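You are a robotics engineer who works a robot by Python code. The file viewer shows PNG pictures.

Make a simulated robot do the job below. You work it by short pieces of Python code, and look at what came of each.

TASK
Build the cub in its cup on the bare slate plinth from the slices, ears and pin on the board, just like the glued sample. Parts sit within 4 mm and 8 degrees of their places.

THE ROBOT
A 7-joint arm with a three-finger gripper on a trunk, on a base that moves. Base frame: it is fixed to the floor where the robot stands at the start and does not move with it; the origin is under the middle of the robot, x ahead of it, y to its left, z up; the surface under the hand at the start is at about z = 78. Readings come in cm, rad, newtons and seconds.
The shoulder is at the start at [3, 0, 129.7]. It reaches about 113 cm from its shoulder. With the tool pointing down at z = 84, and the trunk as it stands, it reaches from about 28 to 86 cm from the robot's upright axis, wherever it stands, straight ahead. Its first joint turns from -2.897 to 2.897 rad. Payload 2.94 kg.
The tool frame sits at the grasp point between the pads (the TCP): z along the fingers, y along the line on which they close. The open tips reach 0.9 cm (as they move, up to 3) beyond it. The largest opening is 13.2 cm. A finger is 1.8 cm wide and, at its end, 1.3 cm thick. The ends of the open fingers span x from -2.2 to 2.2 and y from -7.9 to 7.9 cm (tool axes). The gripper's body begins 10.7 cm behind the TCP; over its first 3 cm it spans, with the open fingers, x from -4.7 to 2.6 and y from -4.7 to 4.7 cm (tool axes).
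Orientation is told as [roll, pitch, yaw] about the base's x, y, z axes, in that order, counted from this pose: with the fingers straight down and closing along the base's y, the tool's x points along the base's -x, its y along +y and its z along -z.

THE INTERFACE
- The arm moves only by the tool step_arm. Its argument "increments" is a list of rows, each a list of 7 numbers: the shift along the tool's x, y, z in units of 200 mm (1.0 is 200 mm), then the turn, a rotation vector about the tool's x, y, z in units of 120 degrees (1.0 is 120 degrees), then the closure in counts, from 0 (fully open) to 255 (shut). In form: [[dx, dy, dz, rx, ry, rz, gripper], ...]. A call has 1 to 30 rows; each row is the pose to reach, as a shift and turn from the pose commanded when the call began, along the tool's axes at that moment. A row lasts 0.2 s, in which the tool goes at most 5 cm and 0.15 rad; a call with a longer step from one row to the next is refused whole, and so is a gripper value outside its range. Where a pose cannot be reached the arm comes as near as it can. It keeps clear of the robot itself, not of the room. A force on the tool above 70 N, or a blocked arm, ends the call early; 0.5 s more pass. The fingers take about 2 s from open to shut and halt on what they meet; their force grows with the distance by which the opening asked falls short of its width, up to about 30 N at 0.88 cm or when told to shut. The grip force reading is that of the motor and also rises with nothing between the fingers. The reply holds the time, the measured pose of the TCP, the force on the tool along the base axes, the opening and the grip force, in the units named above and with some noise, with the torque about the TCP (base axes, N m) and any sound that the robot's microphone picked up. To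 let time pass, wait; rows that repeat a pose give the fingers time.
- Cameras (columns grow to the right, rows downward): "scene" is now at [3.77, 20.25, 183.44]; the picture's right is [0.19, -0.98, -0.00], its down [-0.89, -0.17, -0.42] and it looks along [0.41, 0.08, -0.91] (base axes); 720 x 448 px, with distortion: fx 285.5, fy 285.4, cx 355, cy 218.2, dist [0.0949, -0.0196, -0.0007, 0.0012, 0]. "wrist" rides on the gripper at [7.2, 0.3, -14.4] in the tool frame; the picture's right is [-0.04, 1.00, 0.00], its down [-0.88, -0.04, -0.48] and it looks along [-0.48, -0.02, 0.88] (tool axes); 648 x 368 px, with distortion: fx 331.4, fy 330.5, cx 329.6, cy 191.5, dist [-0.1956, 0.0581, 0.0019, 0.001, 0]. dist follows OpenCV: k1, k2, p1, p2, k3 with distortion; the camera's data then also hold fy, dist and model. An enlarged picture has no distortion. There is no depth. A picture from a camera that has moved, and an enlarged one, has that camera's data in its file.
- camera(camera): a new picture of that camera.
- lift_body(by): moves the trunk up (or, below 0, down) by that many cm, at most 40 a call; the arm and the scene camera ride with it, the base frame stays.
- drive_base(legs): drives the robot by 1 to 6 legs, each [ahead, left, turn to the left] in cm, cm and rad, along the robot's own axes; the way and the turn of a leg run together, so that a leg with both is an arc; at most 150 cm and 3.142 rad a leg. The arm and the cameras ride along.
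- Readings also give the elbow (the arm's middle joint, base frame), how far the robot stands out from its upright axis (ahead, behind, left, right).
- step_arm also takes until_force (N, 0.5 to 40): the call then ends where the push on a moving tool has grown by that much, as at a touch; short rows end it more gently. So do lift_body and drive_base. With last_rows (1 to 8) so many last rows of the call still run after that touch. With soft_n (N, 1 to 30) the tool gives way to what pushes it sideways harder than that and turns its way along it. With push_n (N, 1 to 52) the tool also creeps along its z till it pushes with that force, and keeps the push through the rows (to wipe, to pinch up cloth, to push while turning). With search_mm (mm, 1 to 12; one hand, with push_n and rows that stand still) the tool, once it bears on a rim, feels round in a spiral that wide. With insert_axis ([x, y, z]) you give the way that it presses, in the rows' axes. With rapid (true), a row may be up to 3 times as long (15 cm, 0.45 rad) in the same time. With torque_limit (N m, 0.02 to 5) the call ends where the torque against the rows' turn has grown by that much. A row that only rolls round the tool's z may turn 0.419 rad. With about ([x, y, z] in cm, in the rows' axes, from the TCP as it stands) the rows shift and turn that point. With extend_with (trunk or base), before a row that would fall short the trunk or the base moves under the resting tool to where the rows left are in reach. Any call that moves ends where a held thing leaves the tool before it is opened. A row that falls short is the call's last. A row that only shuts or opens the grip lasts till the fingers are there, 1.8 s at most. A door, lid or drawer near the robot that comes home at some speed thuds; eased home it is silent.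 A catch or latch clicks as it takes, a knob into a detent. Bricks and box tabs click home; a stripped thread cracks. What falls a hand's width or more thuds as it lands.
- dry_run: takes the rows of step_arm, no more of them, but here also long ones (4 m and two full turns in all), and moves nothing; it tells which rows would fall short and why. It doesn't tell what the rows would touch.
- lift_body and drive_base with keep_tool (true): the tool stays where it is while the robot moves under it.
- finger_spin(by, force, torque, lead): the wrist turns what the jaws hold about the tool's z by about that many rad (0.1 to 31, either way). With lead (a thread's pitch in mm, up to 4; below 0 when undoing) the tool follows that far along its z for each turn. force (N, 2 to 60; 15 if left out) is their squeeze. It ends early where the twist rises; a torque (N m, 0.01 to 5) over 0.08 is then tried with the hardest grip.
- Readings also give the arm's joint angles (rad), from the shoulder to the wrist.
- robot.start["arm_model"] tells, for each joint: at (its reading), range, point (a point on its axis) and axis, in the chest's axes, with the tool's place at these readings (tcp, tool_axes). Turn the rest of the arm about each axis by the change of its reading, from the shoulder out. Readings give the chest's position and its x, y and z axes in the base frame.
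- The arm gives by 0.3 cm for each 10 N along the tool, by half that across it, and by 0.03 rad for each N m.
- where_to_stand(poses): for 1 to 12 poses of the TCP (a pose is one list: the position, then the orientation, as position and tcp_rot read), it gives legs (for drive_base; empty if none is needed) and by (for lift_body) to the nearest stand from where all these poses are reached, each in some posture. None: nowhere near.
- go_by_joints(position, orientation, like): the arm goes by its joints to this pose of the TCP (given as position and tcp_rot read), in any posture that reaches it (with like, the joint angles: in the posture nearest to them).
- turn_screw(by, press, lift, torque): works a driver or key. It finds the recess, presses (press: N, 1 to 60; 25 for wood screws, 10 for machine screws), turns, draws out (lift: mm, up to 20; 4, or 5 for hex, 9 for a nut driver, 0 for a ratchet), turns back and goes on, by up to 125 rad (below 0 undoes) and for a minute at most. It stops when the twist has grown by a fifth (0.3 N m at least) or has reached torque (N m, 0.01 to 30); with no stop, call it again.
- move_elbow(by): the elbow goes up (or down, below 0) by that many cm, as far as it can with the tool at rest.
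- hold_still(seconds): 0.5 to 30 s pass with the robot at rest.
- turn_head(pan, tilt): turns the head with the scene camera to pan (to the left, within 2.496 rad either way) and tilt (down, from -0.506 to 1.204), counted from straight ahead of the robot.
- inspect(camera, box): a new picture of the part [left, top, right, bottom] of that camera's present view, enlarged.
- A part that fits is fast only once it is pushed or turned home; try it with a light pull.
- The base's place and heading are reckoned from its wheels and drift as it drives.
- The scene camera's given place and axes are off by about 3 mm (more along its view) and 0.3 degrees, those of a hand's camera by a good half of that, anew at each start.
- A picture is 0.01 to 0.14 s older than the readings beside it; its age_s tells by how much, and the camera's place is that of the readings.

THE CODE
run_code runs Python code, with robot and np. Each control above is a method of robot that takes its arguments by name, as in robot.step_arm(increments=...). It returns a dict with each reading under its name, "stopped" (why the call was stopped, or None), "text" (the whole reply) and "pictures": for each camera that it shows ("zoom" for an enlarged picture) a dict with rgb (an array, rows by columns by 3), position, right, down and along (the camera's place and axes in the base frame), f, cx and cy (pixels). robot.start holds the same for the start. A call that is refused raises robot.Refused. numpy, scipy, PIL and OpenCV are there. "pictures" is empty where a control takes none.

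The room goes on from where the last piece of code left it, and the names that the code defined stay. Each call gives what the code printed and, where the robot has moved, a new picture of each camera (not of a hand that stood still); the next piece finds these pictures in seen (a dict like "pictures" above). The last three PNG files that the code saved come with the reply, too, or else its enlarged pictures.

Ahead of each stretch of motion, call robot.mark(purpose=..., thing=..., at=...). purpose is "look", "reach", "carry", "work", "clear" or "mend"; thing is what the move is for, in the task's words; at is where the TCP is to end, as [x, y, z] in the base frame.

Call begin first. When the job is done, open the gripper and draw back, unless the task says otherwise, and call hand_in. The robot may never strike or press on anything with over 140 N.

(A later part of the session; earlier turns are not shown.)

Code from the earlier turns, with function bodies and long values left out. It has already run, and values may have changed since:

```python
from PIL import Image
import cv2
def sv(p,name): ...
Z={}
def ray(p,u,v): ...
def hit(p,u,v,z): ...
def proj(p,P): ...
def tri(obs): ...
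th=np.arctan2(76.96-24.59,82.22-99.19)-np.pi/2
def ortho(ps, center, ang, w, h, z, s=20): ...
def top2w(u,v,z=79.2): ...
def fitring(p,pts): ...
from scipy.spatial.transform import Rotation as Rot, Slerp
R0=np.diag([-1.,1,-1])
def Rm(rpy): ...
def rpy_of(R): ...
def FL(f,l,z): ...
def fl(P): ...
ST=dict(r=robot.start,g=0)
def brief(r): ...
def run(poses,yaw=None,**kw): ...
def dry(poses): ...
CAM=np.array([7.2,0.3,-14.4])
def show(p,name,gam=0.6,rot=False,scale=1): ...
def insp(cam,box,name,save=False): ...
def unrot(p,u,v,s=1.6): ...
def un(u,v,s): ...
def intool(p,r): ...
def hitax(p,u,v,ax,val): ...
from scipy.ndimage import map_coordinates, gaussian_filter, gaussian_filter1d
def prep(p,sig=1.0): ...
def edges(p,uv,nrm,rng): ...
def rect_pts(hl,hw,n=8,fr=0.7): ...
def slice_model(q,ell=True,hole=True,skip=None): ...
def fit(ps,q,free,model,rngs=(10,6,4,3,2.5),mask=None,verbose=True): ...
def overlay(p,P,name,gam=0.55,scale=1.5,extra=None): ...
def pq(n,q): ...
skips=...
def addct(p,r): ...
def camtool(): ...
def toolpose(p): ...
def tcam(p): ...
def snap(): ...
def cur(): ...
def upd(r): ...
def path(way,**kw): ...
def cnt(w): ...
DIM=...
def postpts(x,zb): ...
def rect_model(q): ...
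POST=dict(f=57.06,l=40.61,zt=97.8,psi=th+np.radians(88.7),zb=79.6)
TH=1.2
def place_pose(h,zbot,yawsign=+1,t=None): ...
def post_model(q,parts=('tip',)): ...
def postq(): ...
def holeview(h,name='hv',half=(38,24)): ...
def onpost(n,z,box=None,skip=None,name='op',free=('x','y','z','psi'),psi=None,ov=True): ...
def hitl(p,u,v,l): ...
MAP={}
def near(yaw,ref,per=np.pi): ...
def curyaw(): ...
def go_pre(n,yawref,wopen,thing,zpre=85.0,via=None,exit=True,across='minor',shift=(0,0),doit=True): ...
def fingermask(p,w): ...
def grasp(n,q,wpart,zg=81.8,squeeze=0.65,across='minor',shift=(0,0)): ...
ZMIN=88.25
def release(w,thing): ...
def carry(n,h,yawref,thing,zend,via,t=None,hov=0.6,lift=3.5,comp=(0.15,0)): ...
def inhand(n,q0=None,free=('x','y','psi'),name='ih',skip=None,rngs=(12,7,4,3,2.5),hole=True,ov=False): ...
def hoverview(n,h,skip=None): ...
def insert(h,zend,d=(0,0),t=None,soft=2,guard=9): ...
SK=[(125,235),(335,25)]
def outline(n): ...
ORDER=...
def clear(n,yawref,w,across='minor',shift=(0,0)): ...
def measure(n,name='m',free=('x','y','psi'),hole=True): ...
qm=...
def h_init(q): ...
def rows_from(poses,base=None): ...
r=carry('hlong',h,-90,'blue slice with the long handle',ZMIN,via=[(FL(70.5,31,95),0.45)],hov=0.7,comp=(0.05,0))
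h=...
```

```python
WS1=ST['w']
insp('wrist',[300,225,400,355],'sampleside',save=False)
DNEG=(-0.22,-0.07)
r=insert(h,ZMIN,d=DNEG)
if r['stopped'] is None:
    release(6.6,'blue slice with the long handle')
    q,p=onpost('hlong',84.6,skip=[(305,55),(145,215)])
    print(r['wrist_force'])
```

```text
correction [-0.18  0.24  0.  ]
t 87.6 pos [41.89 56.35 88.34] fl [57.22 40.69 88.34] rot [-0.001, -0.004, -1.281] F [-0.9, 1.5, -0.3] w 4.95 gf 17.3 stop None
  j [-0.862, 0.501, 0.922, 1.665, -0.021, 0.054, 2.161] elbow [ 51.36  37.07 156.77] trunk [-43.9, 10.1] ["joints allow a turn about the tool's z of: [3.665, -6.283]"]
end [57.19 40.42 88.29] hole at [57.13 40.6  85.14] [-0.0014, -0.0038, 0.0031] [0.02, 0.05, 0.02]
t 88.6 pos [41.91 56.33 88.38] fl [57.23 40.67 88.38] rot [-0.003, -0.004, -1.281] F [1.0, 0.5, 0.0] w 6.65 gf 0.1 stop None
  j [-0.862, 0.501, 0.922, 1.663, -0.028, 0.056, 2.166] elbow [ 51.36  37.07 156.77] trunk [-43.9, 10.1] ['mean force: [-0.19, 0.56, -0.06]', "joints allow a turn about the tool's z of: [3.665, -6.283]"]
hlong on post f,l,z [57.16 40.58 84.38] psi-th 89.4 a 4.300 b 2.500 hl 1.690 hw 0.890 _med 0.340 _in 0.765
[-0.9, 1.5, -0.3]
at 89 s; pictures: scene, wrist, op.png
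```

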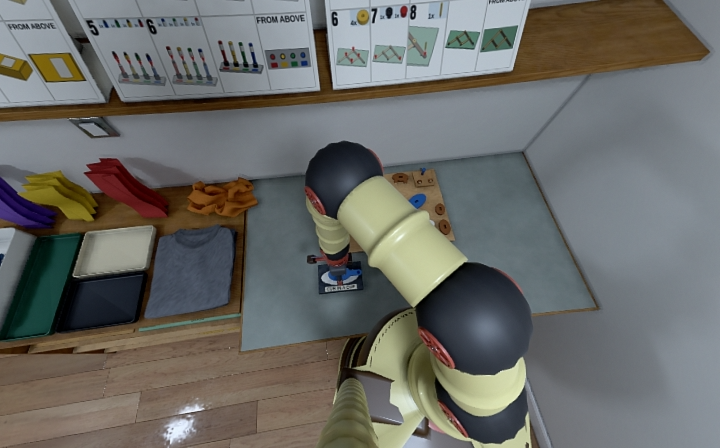

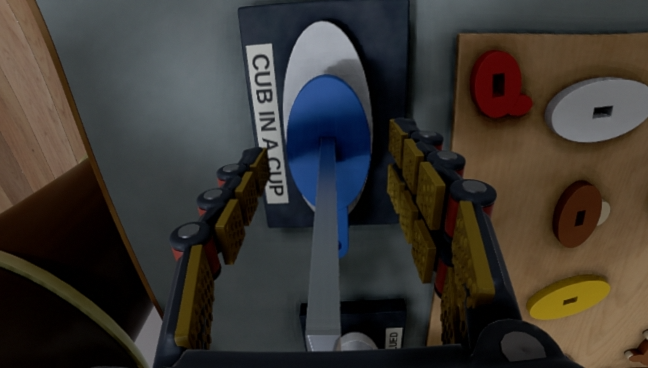

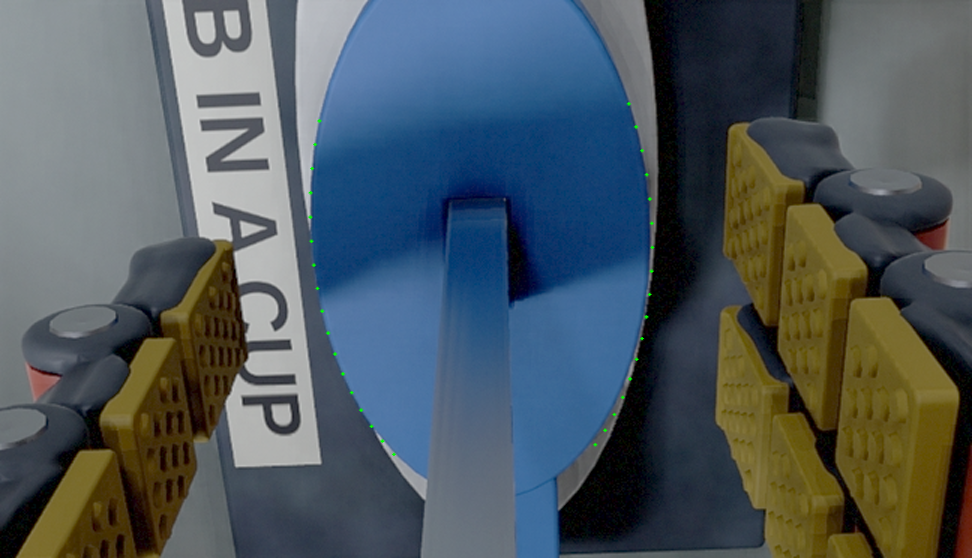

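```python
def pick(n,yawref,wopen,thing,via,wpart=None,**kw):
    r=go_pre(n,yawref,wopen,thing,via=via,**kw)
    if not r or r['stopped']: return None
    q=measure(n)
    d=np.hypot(q['x']-MAP[n]['x'],q['y']-MAP[n]['y'])
    if d>0.45 or abs(q['psi']-MAP[n]['psi'])>0.06 or q['_in']<0.6: print('CHECK the measurement'); ST['qm']=q; return None
    ST['qm']=q
    return q if grasp(n,q,2*DIM[n][1] if wpart is None else wpart,**{k:v for k,v in kw.items() if k in ('across','shift')}) else None
qm=pick('yellow',13,6.9,'yellow cup slice',via=[(FL(68,28.5,90),0.4)])
if qm:
    h,p=inhand('yellow',q0=h_init(qm))
    r=carry('yellow',h,90,'yellow cup slice',ZMIN,via=[(FL(74,28,94.5),0.45)],comp=(0.1,0))
    if r: h=hoverview('yellow',h)
```

```text
t 92.5 pos [72.45 44.48 84.92] fl [82.63 19.98 84.92] rot [0.005, 0.003, 0.543] F [-0.6, 0.1, 0.4] w 6.87 gf 0.0 stop None
  j [-0.318, 0.874, 0.648, 1.229, 0.014, 0.387, -0.243] elbow [ 62.6   19.75 148.93] trunk [-43.9, 10.1] ["joints allow a turn about the tool's z of: [3.142, -2.793]"]
err [ 0.23 -0.07 -0.06]
yellow f,l,z [82.55 19.8  79.82] psi-th 13.0 a 4.800 b 2.700 hl 1.690 hw 0.890 hx 0.000 hy 0.000 _med 0.212 _in 0.974
  moved from map [-0.01 -0.1   0.  ] -0.1
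t 95.6 pos [72.19 44.45 81.81] fl [82.38 20.03 81.81] rot [-0.008, 0.0, 0.541] F [0.0, 0.4, 0.0] w 5.37 gf 17.3 stop None
  j [-0.323, 0.939, 0.651, 1.187, -0.019, 0.356, -0.204] elbow [ 63.1   20.03 146.19] trunk [-43.9, 10.1] ["joints allow a turn about the tool's z of: [3.142, -2.793]"]
err [0.02 0.07 0.02]
in hand yellow x -0.075 y -0.075 z 2.004 _med 0.307 _in 0.787 psi -0.24
t 99.0 pos [ 41.7   56.48 101.93] fl [ 57.08  40.88 101.93] rot [-0.004, -0.002, 1.855] F [-0.2, -0.4, -0.6] w 5.37 gf 17.4 stop None
  j [-0.867, 0.195, 0.803, 1.897, 0.003, 0.237, -0.993] elbow [ 44.38  32.8  168.04] trunk [-43.9, 10.1] ["joints allow a turn about the tool's z of: [4.014, -1.92]"]
err [-0.32  0.37  0.11] [-0.0033, -0.0043, -0.0032]
in hand yellow x -0.072 y -0.051 z 2.004 _med 0.376 _in 0.842 psi -0.08
at 99 s; pictures: scene, wrist, m.png, ih.png, hv.png
```

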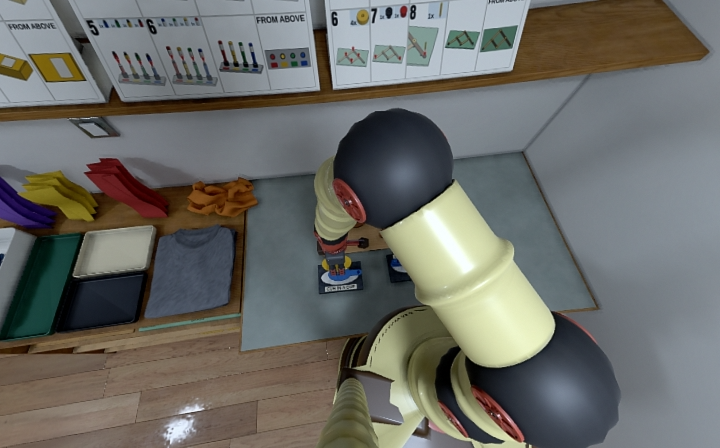

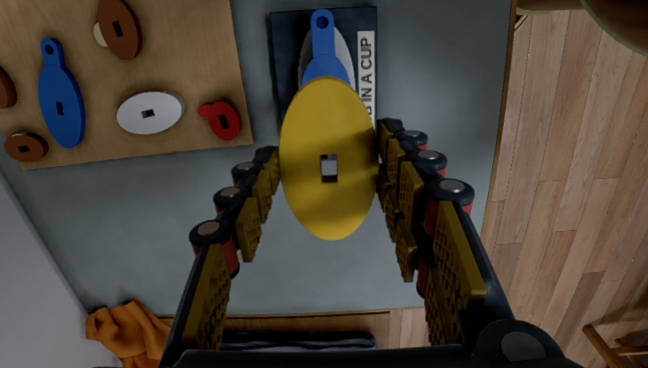

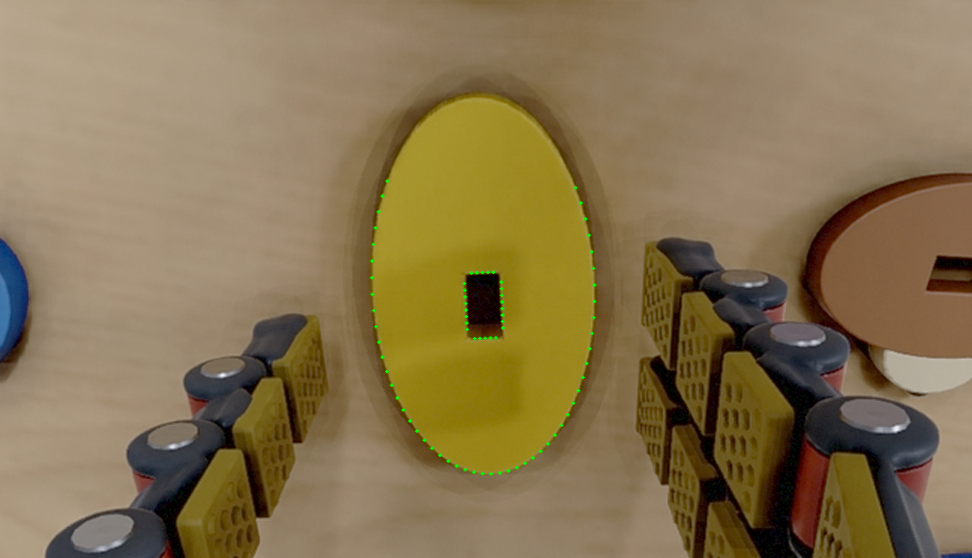

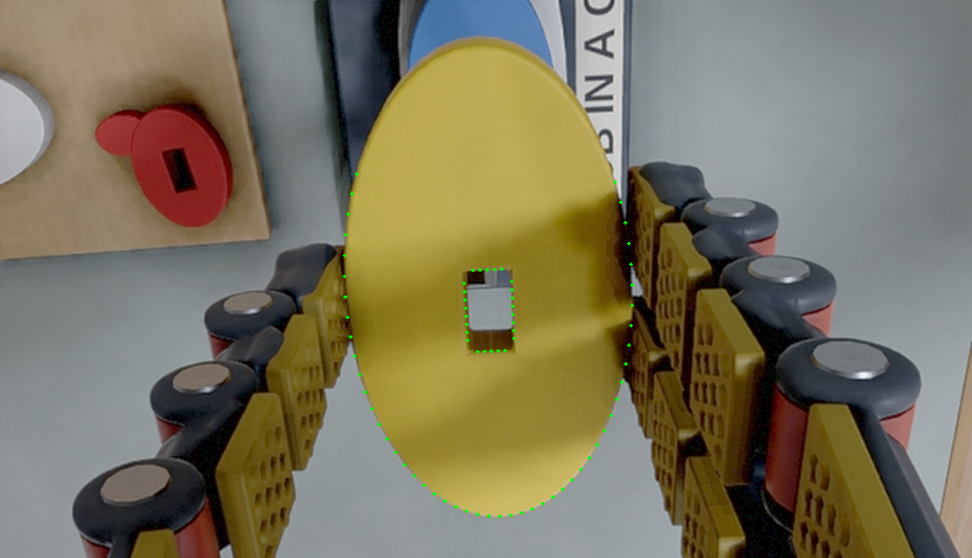

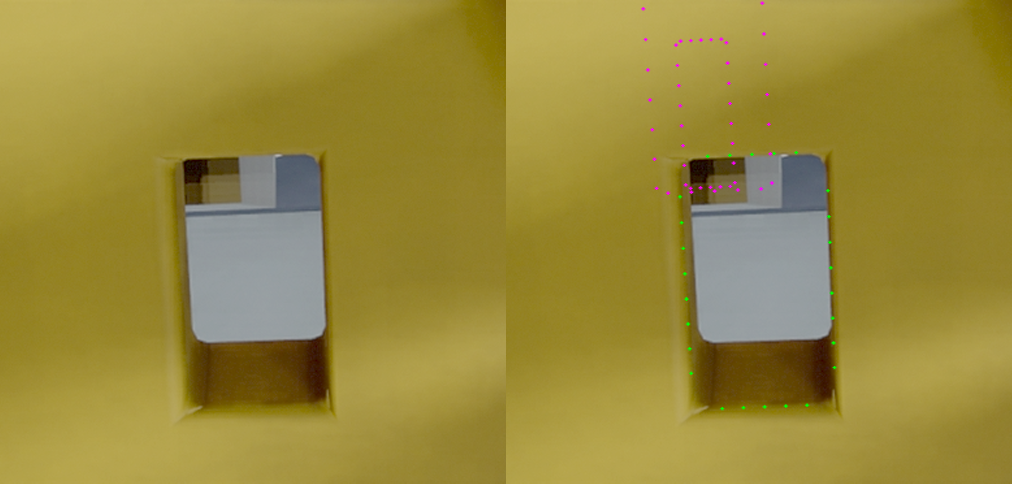

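```python
r=insert(h,ZMIN,d=(-0.05,0.08))
if r['stopped'] is None:
    release(6.9,'yellow cup slice')
    q,p=onpost('yellow',85.8,skip=SK)
```

```text
correction [ 0.29 -0.29  0.  ]
t 105.5 pos [42.01 56.19 88.27] fl [57.29 40.5  88.27] rot [0.001, 0.0, 1.861] F [-1.3, 1.0, 1.0] w 5.37 gf 17.3 stop None
  j [-0.855, 0.503, 0.92, 1.67, 0.044, 0.045, -1.052] elbow [ 51.31  36.96 156.64] trunk [-43.9, 10.1] ["joints allow a turn about the tool's z of: [6.283, -4.712]"]
end [57.32 40.44 88.29] hole at [57.38 40.51 85.09] [0.0003, -0.0005, -0.0007] [0.01, 0.05, 0.02]
t 106.5 pos [42.03 56.17 88.31] fl [57.3  40.48 88.31] rot [0.001, 0.0, 1.861] F [0.4, -0.6, -0.2] w 6.95 gf 0.1 stop None
  j [-0.855, 0.503, 0.918, 1.67, 0.035, 0.047, -1.044] elbow [ 51.31  36.96 156.64] trunk [-43.9, 10.1] ['mean force: [-0.36, 0.56, -0.13]', "joints allow a turn about the tool's z of: [6.283, -4.712]"]
yellow on post f,l,z [57.34 40.51 85.47] psi-th 88.9 a 4.800 b 2.700 hl 1.690 hw 0.890 _med 0.105 _in 0.949
at 107 s; pictures: scene, wrist, op.png
```

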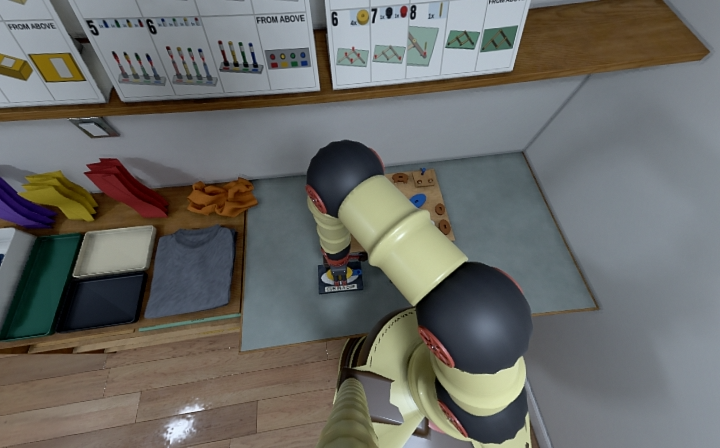

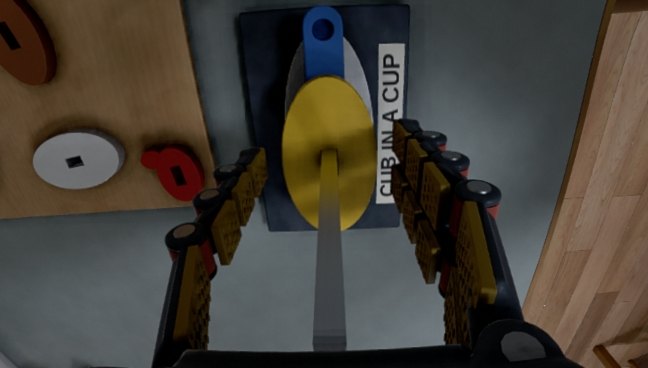

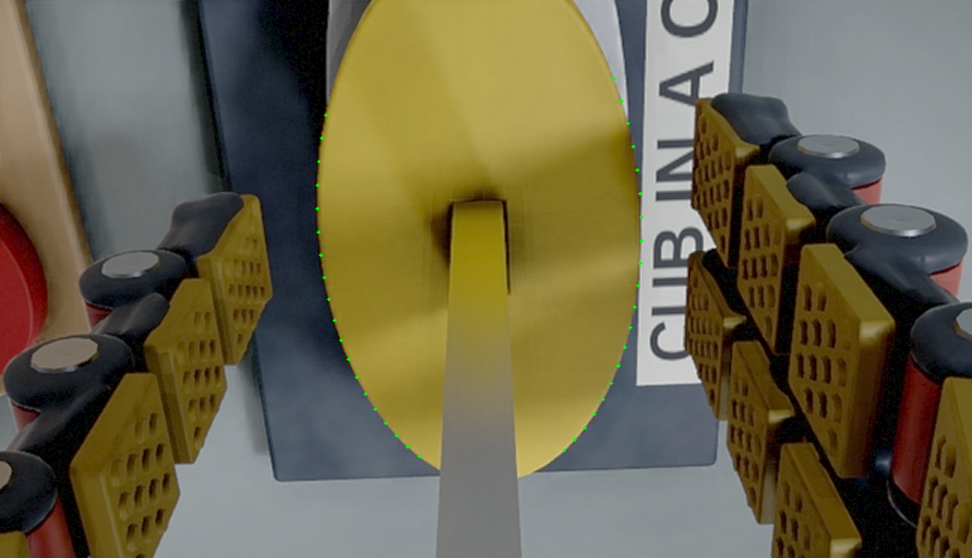

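```python
def insert(h,zend,d=(0,0),t=None,soft=2,guard=9):
    t=TH if t is None else t
    P,R=cur(); g=ST['g']; yaw=near(POST['psi']+h['psi'],ST['py'],np.pi/2); Rt=Rm([0,0,yaw])
    T=FL(POST['f']+d[0],POST['l']+d[1],0)-Rt@np.array([h['x'],h['y'],0]); print('correction',fl(np.r_[(T-P)[:2],0]))
    z0=P[2]; gap=z0-h['z']-t-POST['zt']; D=z0-zend
    dz=[max(0.0,min(0.2,gap-0.3)),0.3,0.6,0.95,1.35,1.8]
    dz=[x for x in dz if x<D-0.7]
    n=max(1,int(np.ceil((D-0.5-dz[-1])/0.6))); dz+=list(np.linspace(dz[-1],D-0.5,n+1)[1:])+[D-0.25,D-0.08,D]
    poses=[(np.r_[T[:2],z0-x],Rt,g) for x in dz]
    r=run(poses,yaw,until_force=guard,soft_n=soft); Pn,Rn=cur()
    print('end',fl(Pn),'hole at',fl(Pn+Rn@[h['x'],h['y'],h['z']+t]),(rpy_of(Rn)-[0,0,near(yaw,rpy_of(Rn)[2],2*np.pi)]).round(4).tolist(),r['wrist_torque'])
    return r
def seat(n): return 79.6+1.2*ORDER.index(n)
qm=pick('blue5',122,7.1,'plain large blue cup slice',via=[(FL(68,27,90.5),0.2),(FL(81,9,88),0.85)])
if qm:
    h,p=inhand('blue5',q0=h_init(qm))
    r=carry('blue5',h,90,'plain large blue cup slice',seat('blue5')+3.2,via=[(FL(77,18,94.5),0.45)],comp=(0.15,0))
    if r: h=hoverview('blue5',h)
```

```text
t 110.0 pos [80.79 30.35 84.95] fl [86.21  3.97 84.95] rot [0.005, -0.001, 2.44] F [-0.2, -0.4, 0.0] w 6.95 gf 0.0 stop None
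  j [-0.073, 0.976, 0.578, 1.077, -0.002, 0.506, -2.368] elbow [ 62.64   9.92 146.25] trunk [-43.9, 10.1] ["joints allow a turn about the tool's z of: [5.236, -0.524]"]
err [-0.3   0.15  0.05]
blue5 f,l,z [86.48  4.05 79.82] psi-th -58.1 a 5.200 b 2.800 hl 1.690 hw 0.890 hx 0.000 hy 0.000 _med 0.105 _in 1.000
  moved from map [0.09 0.13 0.  ] 0.3
t 113.0 pos [81.28 30.52 81.78] fl [86.73  3.98 81.78] rot [-0.004, 0.005, 2.438] F [-1.5, 0.8, 2.1] w 5.56 gf 17.2 stop None
  j [-0.075, 1.059, 0.564, 1.012, 0.0, 0.494, -2.367] elbow [ 62.95   9.85 143.36] trunk [-43.9, 10.1] ["joints allow a turn about the tool's z of: [5.236, -0.524]"]
err [ 0.36 -0.13 -0.04]
in hand blue5 x -0.116 y -0.067 z 1.934 _med 0.225 _in 0.947 psi -0.47
t 116.7 pos [ 41.9   56.17 102.01] fl [ 57.17  40.52 102.01] rot [0.0, 0.003, 1.854] F [0.1, 0.1, -0.6] w 5.56 gf 17.2 stop None
  j [-0.862, 0.192, 0.815, 1.883, -0.009, 0.25, -0.99] elbow [ 44.32  32.84 168.2 ] trunk [-43.9, 10.1] ["joints allow a turn about the tool's z of: [4.014, -1.92]"]
err [-0.   -0.04  0.12] [0.0014, 0.0036, 0.0021]
in hand blue5 x -0.111 y -0.057 z 1.934 _med 0.420 _in 0.829 psi -0.21
at 117 s; pictures: scene, wrist, m.png, ih.png, hv.png
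```

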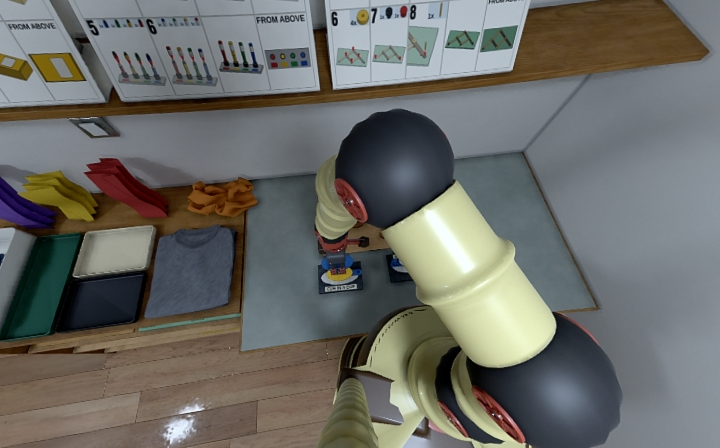

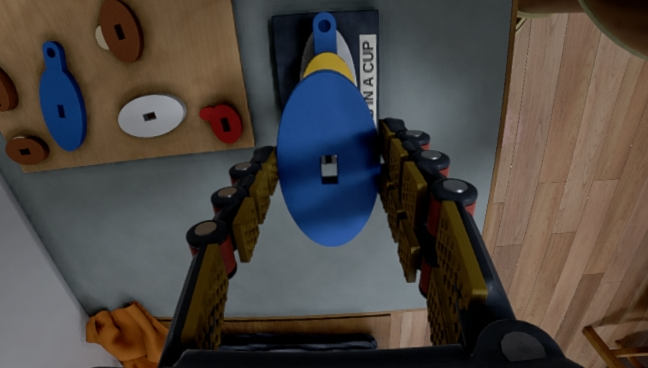

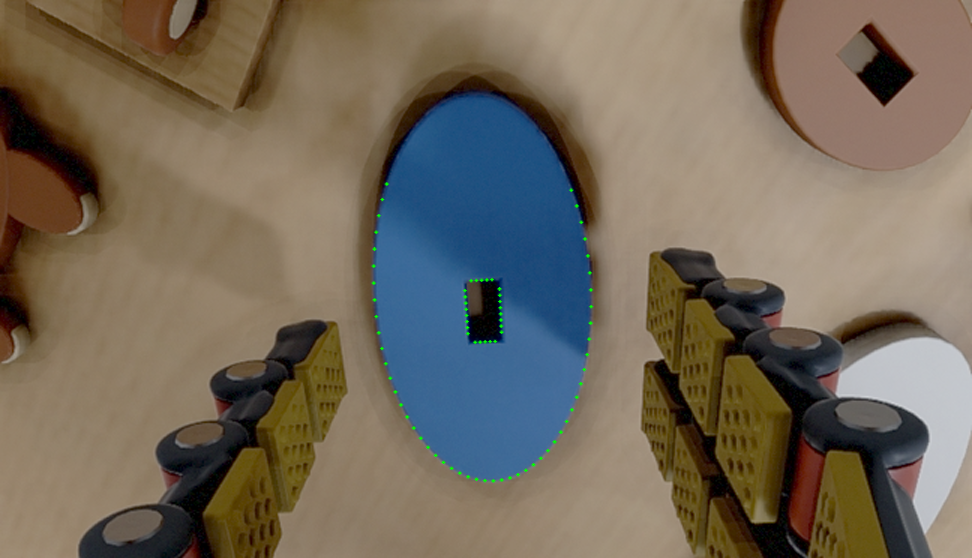

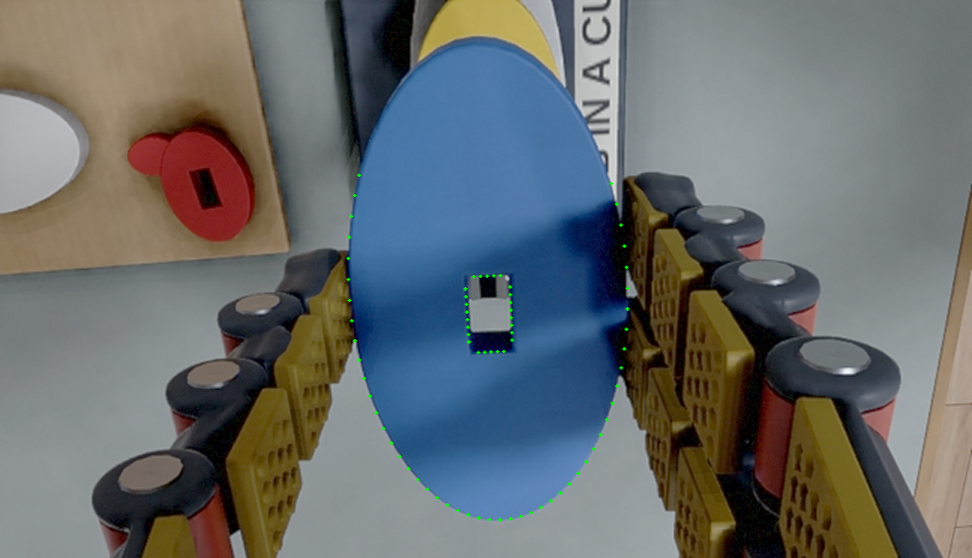

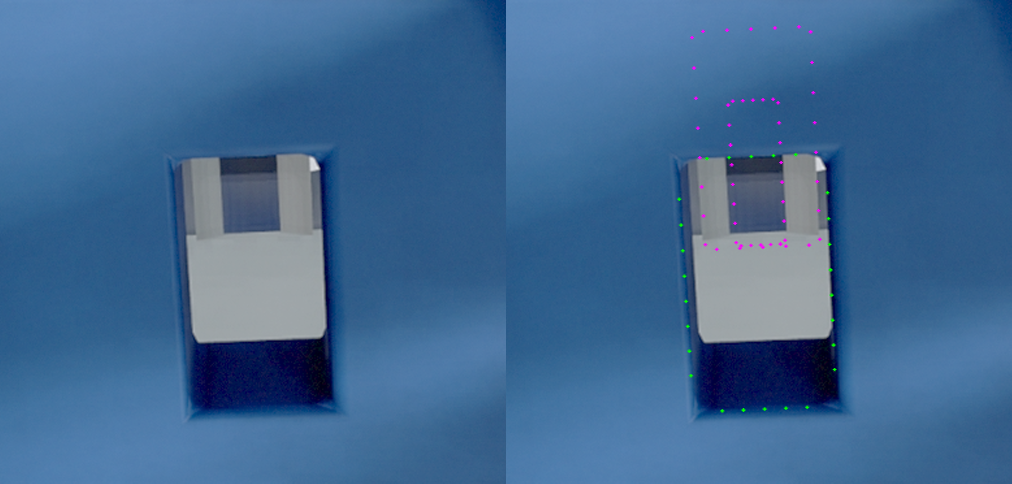

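```python
r=insert(h,seat('blue5')+h['z']+1.2-0.05,d=(0,-0.06))
if r['stopped'] is None or abs(cur()[0][2]-(seat('blue5')+h['z']+1.2))<0.3:
    release(7.1,'plain large blue cup slice')
    q,p=onpost('blue5',86.8,skip=SK)
```

```text
correction [ 0.01 -0.02  0.  ]
t 123.1 pos [41.95 56.05 88.71] fl [57.19 40.39 88.71] rot [0.0, -0.005, 1.853] F [-0.6, 0.4, -0.8] w 5.56 gf 17.5 stop None
  j [-0.853, 0.475, 0.946, 1.662, 0.087, 0.052, -1.093] elbow [ 51.07  36.47 156.7 ] trunk [-43.9, 10.1] ["joints allow a turn about the tool's z of: [6.283, -1.92]"]
end [57.25 40.42 88.76] hole at [57.32 40.54 85.62] [-0.0003, -0.0053, -0.0049] [0.02, 0.05, 0.02]
t 124.1 pos [41.96 56.16 88.68] fl [57.23 40.49 88.68] rot [0.002, -0.003, 1.853] F [0.9, 0.8, 0.4] w 7.16 gf 0.0 stop None
  j [-0.853, 0.476, 0.941, 1.665, 0.079, 0.056, -1.082] elbow [ 51.22  36.73 156.86] trunk [-43.9, 10.1] ['mean force: [0.05, -0.17, -0.29]', "joints allow a turn about the tool's z of: [6.283, -1.92]"]
blue5 on post f,l,z [57.34 40.59 86.45] psi-th 89.0 a 5.200 b 2.800 hl 1.690 hw 0.890 _med 0.210 _in 0.923
at 124 s; pictures: scene, wrist, op.png
```

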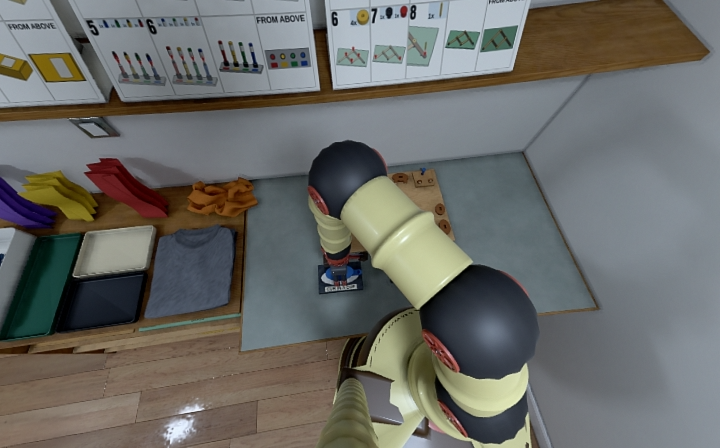

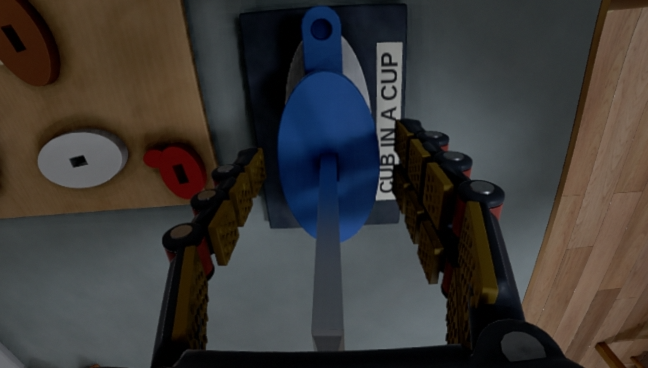

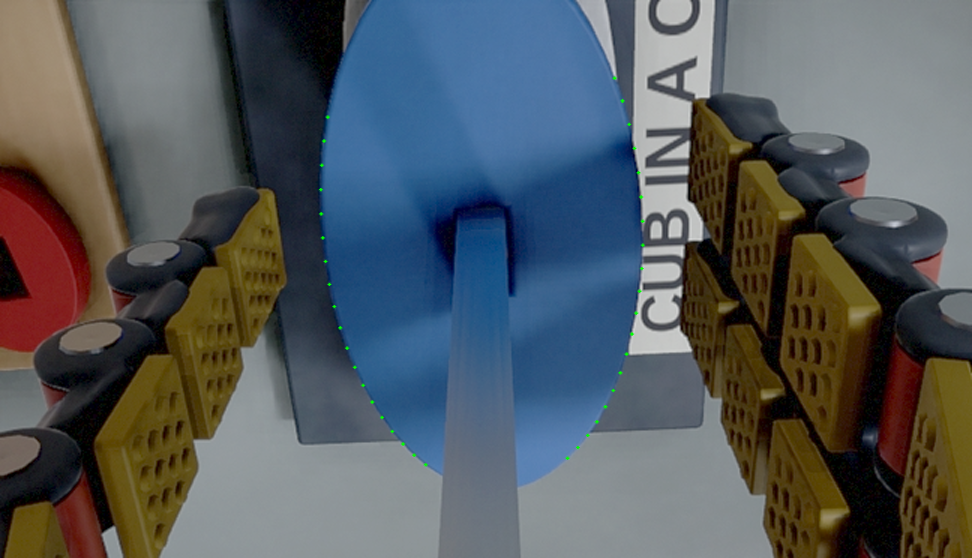

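```python
f1=Z['f1'];f2=Z['f2']
# sample axis from the saucer's top outline, plinth corners
for zz in (79.6,79.8):
    C=[fl(hit(f1,*unrot(f1,u,v),zz)) for u,v in [(66,408),(967,381)]]; print(zz,C,np.mean(C,0),np.linalg.norm(C[0]-C[1]),np.hypot(17,11))
c=FL(58.1,12.7,0)
q=dict(x=c[0],y=c[1],z=80.85,psi=th+np.pi/2,a=7.2,b=3.0)
m=lambda qq:slice_model(qq,hole=False,skip=[(20,130)])
q=fit([f1],q,['x','y','z','psi'],m,rngs=(14,9,5,3,2.5)); pq('sample saucer',q); qsam=q
def frontz(p,u,v,n):
    o,d=ray(p,*unrot(p,u,v)); c,s=np.cos(qsam['psi']),np.sin(qsam['psi']); A=np.array([[c,s],[-s,c]]); a,b_=DIM[n]
    O=A@(o[:2]-[qsam['x'],qsam['y']])/[a,b_]; D=A@d[:2]/[a,b_]
    t=(-O@D-np.sqrt((O@D)**2-(D@D)*(O@O-1)))/(D@D); return round(o[2]+t*d[2],2)
for n,p,(u,vb,vt) in [('saucer',f1,(330,498,457)),('foot',f1,(520,363,339)),('blue2',f1,(500,340,307)),('hlong',f1,(450,309,270)),('yellow',f1,(430,273,229)),('blue5',f1,(420,229,184)),('hshort',f1,(400,185,133)),('rim',f1,(380,132,76)),
  ('paws',f2,(420,552,502)),('belly',f2,(470,502,457)),('brS',f2,(470,375,324)),('muzzle',f2,(470,324,262)),('eyes',f2,(470,262,193)),('brM',f2,(480,190,116))]:
    print(n,frontz(p,u,vb,n),frontz(p,u,vt,n))
im=overlay(f1,m(q)[0],None,scale=1.6)[::-1,::-1]; Image.fromarray(np.ascontiguousarray(im)).save('ov.png')
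```

```text
79.6 [array([52.66,  4.19, 79.6 ]), array([63.71, 21.27, 79.6 ])] [58.18 12.73 79.6 ] 20.344582325110725 20.248456731316587
79.8 [array([52.91,  4.1 , 79.8 ]), array([63.85, 21.03, 79.8 ])] [58.38 12.57 79.8 ] 20.162446404563628 20.248456731316587
sample saucer f,l,z [58.62 12.38 81.35] psi-th 90.0 a 7.200 b 3.000 _med 0.249 _in 0.930
saucer 81.36 82.39
foot 82.44 83.04
blue2 83.48 84.28
hlong 84.65 85.53
yellow 85.69 86.65
blue5 86.79 87.72
hshort 87.82 88.85
rim 88.97 90.02
paws 90.11 91.13
belly 91.01 91.9
brS 93.36 94.27
muzzle 94.42 95.47
eyes 95.49 96.59
brM 96.6 97.72
at 124 s; pictures: ov.png
```

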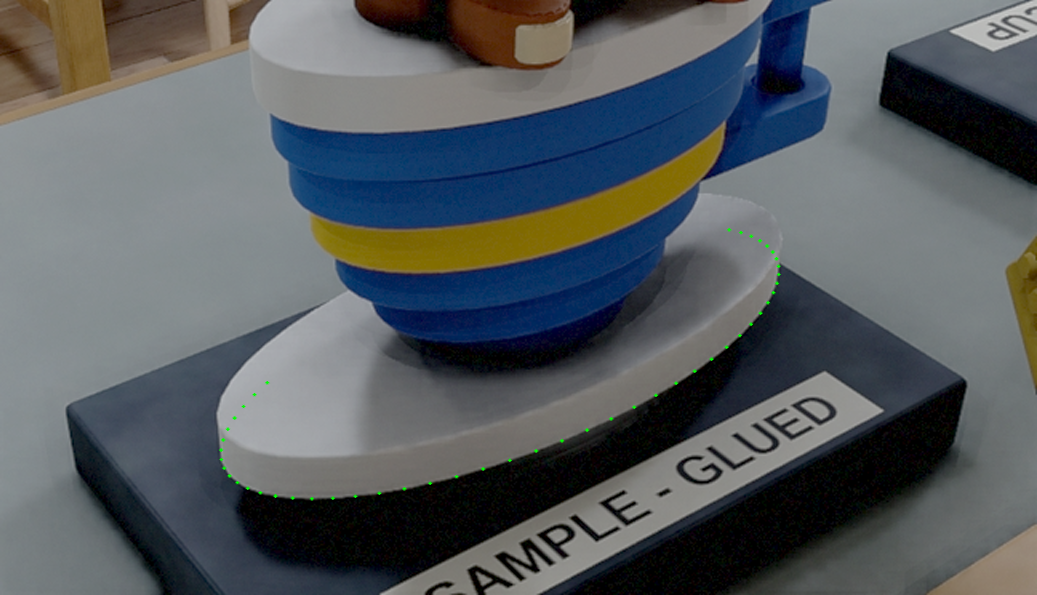

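```python
im=f1['rgb'][::-1,::-1].astype(float)
crop=im[215:360,120:560]; crop=gaussian_filter(crop,(0.8,0.8,0))
out=(255*np.clip(crop/60,0,1)**0.7).astype(np.uint8); out=cv2.resize(out,None,fx=2.6,fy=2.6,interpolation=cv2.INTER_CUBIC)
qq=dict(qsam,a=4.5,b=2.5,z=80.2); P=slice_model(qq,hole=False)[0]
o2=out.copy(); H,W=f1['rgb'].shape[:2]
for u,v in proj(f1,P):
    cv2.circle(o2,(int((W-1-u-120+.5)*2.6),int((H-1-v-215+.5)*2.6)),2,(0,255,0),-1)
Image.fromarray(np.vstack([out,o2])).save('gap.png')
show(Z['w1'],'w1',gam=0.35,scale=1.6); show(Z['sampleside'],'ss',gam=0.45,scale=1.6,rot=True)
```

```text
at 124 s; pictures: gap.png, w1.png, ss.png
```

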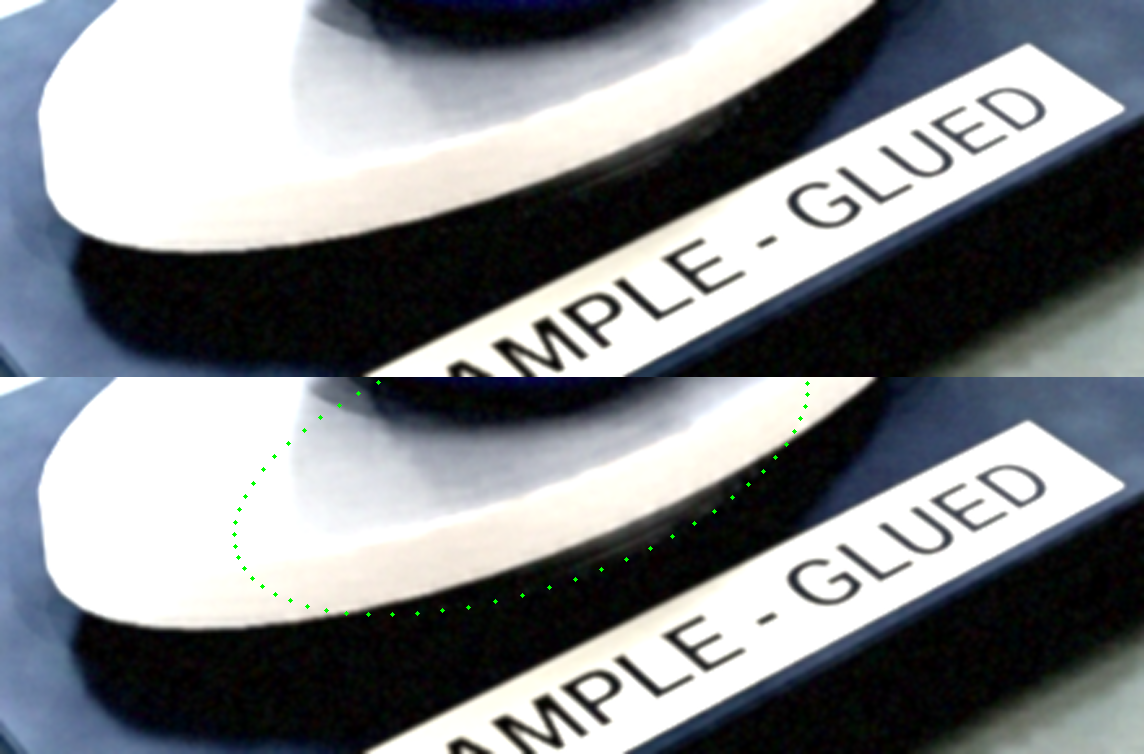

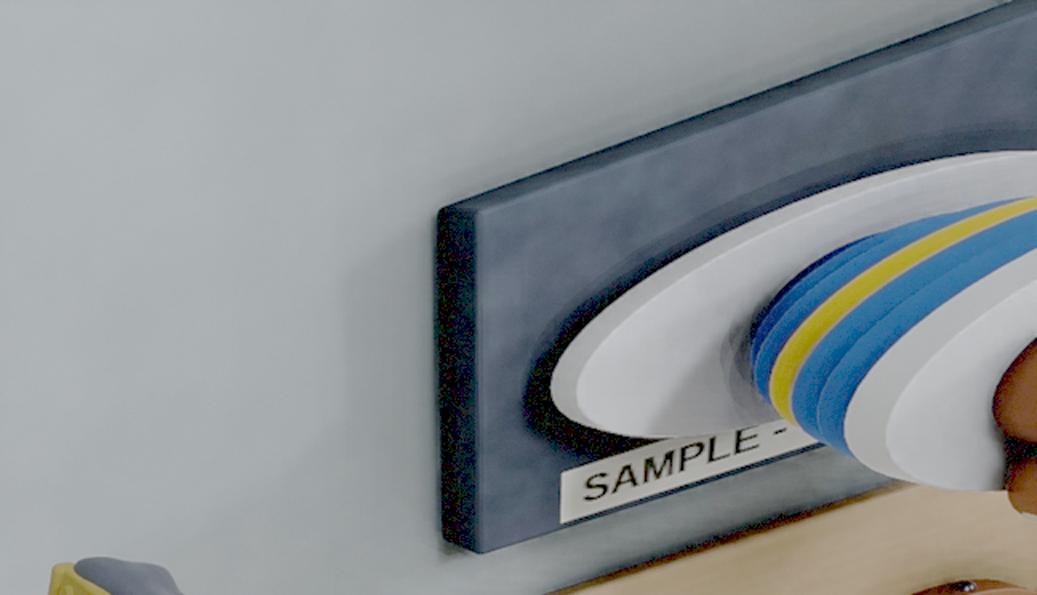

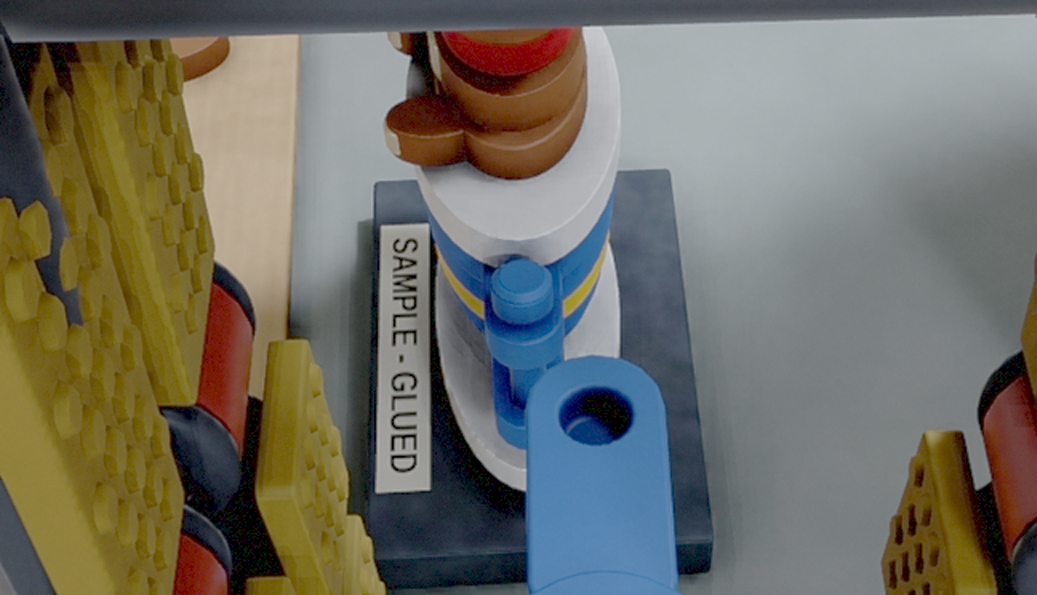

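```python
TH=1.1; POST.update(zt=98.05,zb=79.8)
DIM['base']=(4.5,2.5); MAP['base']=dict(MAP['spare'],a=4.5,b=2.5)
ORDER=['base']+ORDER
def seat(n): return 79.8+1.1*ORDER.index(n)
yawP=POST['psi']+0.005
def Rtilt(a,rho,yaw=None): 
    return Rot.from_euler('z',yawP if yaw is None else yaw).as_matrix()@Rot.from_euler('x',np.radians(rho)).as_matrix()@Rot.from_euler('y',-np.radians(a)).as_matrix()@R0
Ct=np.array([1.0,-0.04,2.7])
Rt=Rtilt(28.5,2.5)
def pose_at(R,zc,C=Ct,f=57.3,l=40.55): return FL(f,l,zc)-R@C
P,R=cur(); C0=R.T@(FL(57.3,40.55,P[2]-2.7)-P); print('C now',C0)
poses=[]
ss=np.cumsum([.3,.7,1,1,1,.7,.3]); ss/=ss[-1]
for s in ss:
    Rs=Rtilt(28.5*s,2.5*s); poses.append((pose_at(Rs,P[2]-2.7-0.9*s*s,C0+(Ct-C0)*s),Rs,ST['g']))
def postclear(p,R):
    pts=np.array([FL(57.3+df,40.55+dl,z) for df in (-.4,.4) for dl in (-.8,.8) for z in np.arange(80,98.06,0.05)]); T=(pts-p)@R
    return np.hypot(np.maximum(0,np.maximum(-4.7-T[:,0],T[:,0]-2.6)),np.maximum(0,T[:,2]+10.7)).min().round(2),T[:,2].min().round(1)
print([postclear(p,R_) for p,R_,g in poses])
corner=np.array([2.2,3.55,2.95]); zc_touch=79.8-(Rt@(corner-Ct))[2]; print('zc at touch',zc_touch)
print([postclear(pose_at(Rt,z),Rt) for z in (85,84,83,82,81,zc_touch)])
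pf=pose_at(Rt,zc_touch); print('camera',fl(pf+Rt@CAM),'wrist',fl(pf+Rt@[0,0,-26.8]),'thumb corner',fl(pf+Rt@[.9,-3,2.97]),'finger corner',fl(pf+Rt@[2.2,3,2.97]))
dry(poses+[(pose_at(Rt,z),Rt,ST['g']) for z in (83,zc_touch,85,89,93,97,100)]+[(pose_at(Rt,100,f=62,l=47),Rt,0),(pose_at(Rt,92,f=68,l=57),Rt,0),(pose_at(Rt,78.8,f=68,l=57),Rt,0)])
```

```text
C now [-0.1  -0.02  2.7 ]
[(np.float64(1.34), np.float64(-9.4)), (np.float64(1.31), np.float64(-9.4)), (np.float64(1.3), np.float64(-9.4)), (np.float64(1.35), np.float64(-9.4)), (np.float64(1.46), np.float64(-9.2)), (np.float64(1.58), np.float64(-9.1)), (np.float64(1.65), np.float64(-9.1))]
zc at touch 80.43494710075308
[(np.float64(1.55), np.float64(-9.2)), (np.float64(0.74), np.float64(-10.0)), (np.float64(0.58), np.float64(-10.9)), (np.float64(0.58), np.float64(-11.8)), (np.float64(0.58), np.float64(-12.7)), (np.float64(0.58), np.float64(-13.2))]
camera [57.25 26.94 92.51] wrist [ 58.18  27.34 106.81] thumb corner [60.25 40.71 80.12] finger corner [54.21 39.68 79.76]
17 rows: every row is in reach
at 124 s; pictures: scene, wrist
```

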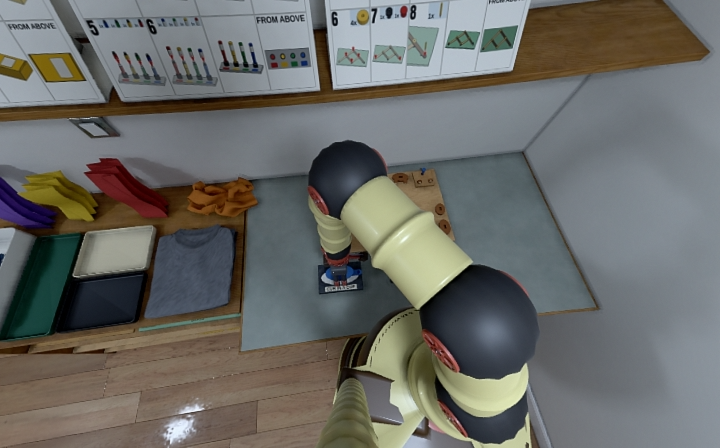

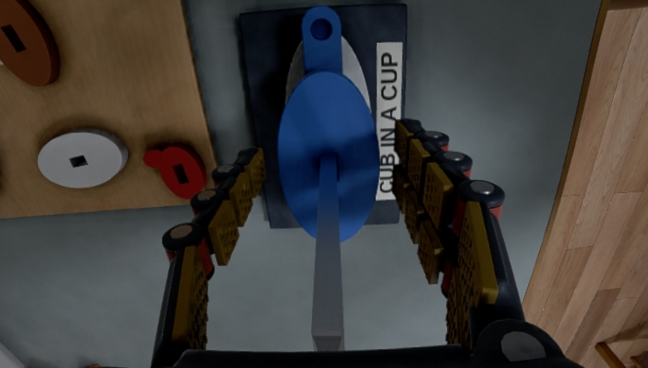

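```python
LG=40.38
poses=[]
ss=np.array([0.01,0.03,0.07,0.14,0.26,0.42,0.6,0.77,0.9,0.97,1.0]); up=np.array([0.3,0.8,1.2,1.4,1.5,1.5,1.5,1.5,1.4,1.3,1.2])
for s,u in zip(ss,up):
    Rs=Rtilt(28.5*s,2.5*s); poses.append((pose_at(Rs,P[2]-2.7+u,C0+(Ct-C0)*s,l=40.55+(LG-40.55)*s),Rs,cnt(7.3)))
dry(poses)
robot.mark(purpose='mend',thing='stack of slices on the post (the small white slice is missing under it)',at=[float(x) for x in pose_at(Rt,zc_touch,l=LG)])
r=run(poses,until_force=6); Pn,Rn=cur(); print('C',fl(Pn+Rn@Ct),'rot err',Rot.from_matrix(Rn@Rt.T).as_rotvec().round(4).tolist(),postclear(Pn,Rn))
```

```text
11 rows: every row is in reach
t 127.0 pos [42.16 55.83 90.1 ] fl [57.32 40.11 90.1 ] rot [0.044, -0.497, 1.849] F [0.4, -0.2, -0.5] w 7.28 gf 0.0 stop None
  j [-0.522, 0.049, 1.648, 1.227, 1.328, 0.511, -2.618] elbow [ 45.46  24.25 153.03] trunk [-43.9, 10.1] ["joints allow a turn about the tool's z of: [6.283, -0.349]"]
C [57.25 40.3  87.31] rot err [0.0024, -0.0045, 0.0032] (np.float64(3.7), np.float64(-7.0))
at 127 s; pictures: scene, wrist
```

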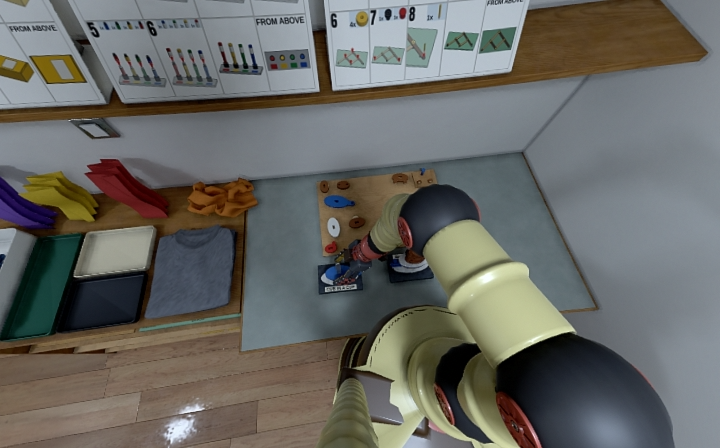

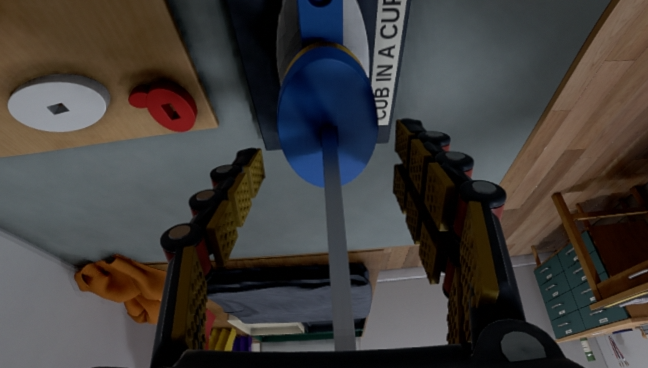

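```python
q,p=onpost('blue5',86.4,skip=[(125,235),(345,15)],free=('x','y','psi'))
show(insp('scene',[310,235,400,300],'lean'),'lean',gam=0.55,scale=1.6)
dry([(pose_at(Rt,z,l=LG),Rt,ST['g']) for z in (85,83,81.5,zc_touch-0.3,85,89,93,97,100)]+[(pose_at(Rt,100,f=62,l=47),Rt,0),(pose_at(Rt,92,f=68,l=57),Rt,0),(pose_at(Rt,78.5,f=68,l=57),Rt,0)])
```

```text
blue5 on post f,l,z [57.19 40.65 86.4 ] psi-th 88.4 a 5.200 b 2.800 hl 1.690 hw 0.890 _med 0.186 _in 0.837
12 rows: every row is in reach
at 127 s; pictures: scene, wrist, op.png, lean.png
```

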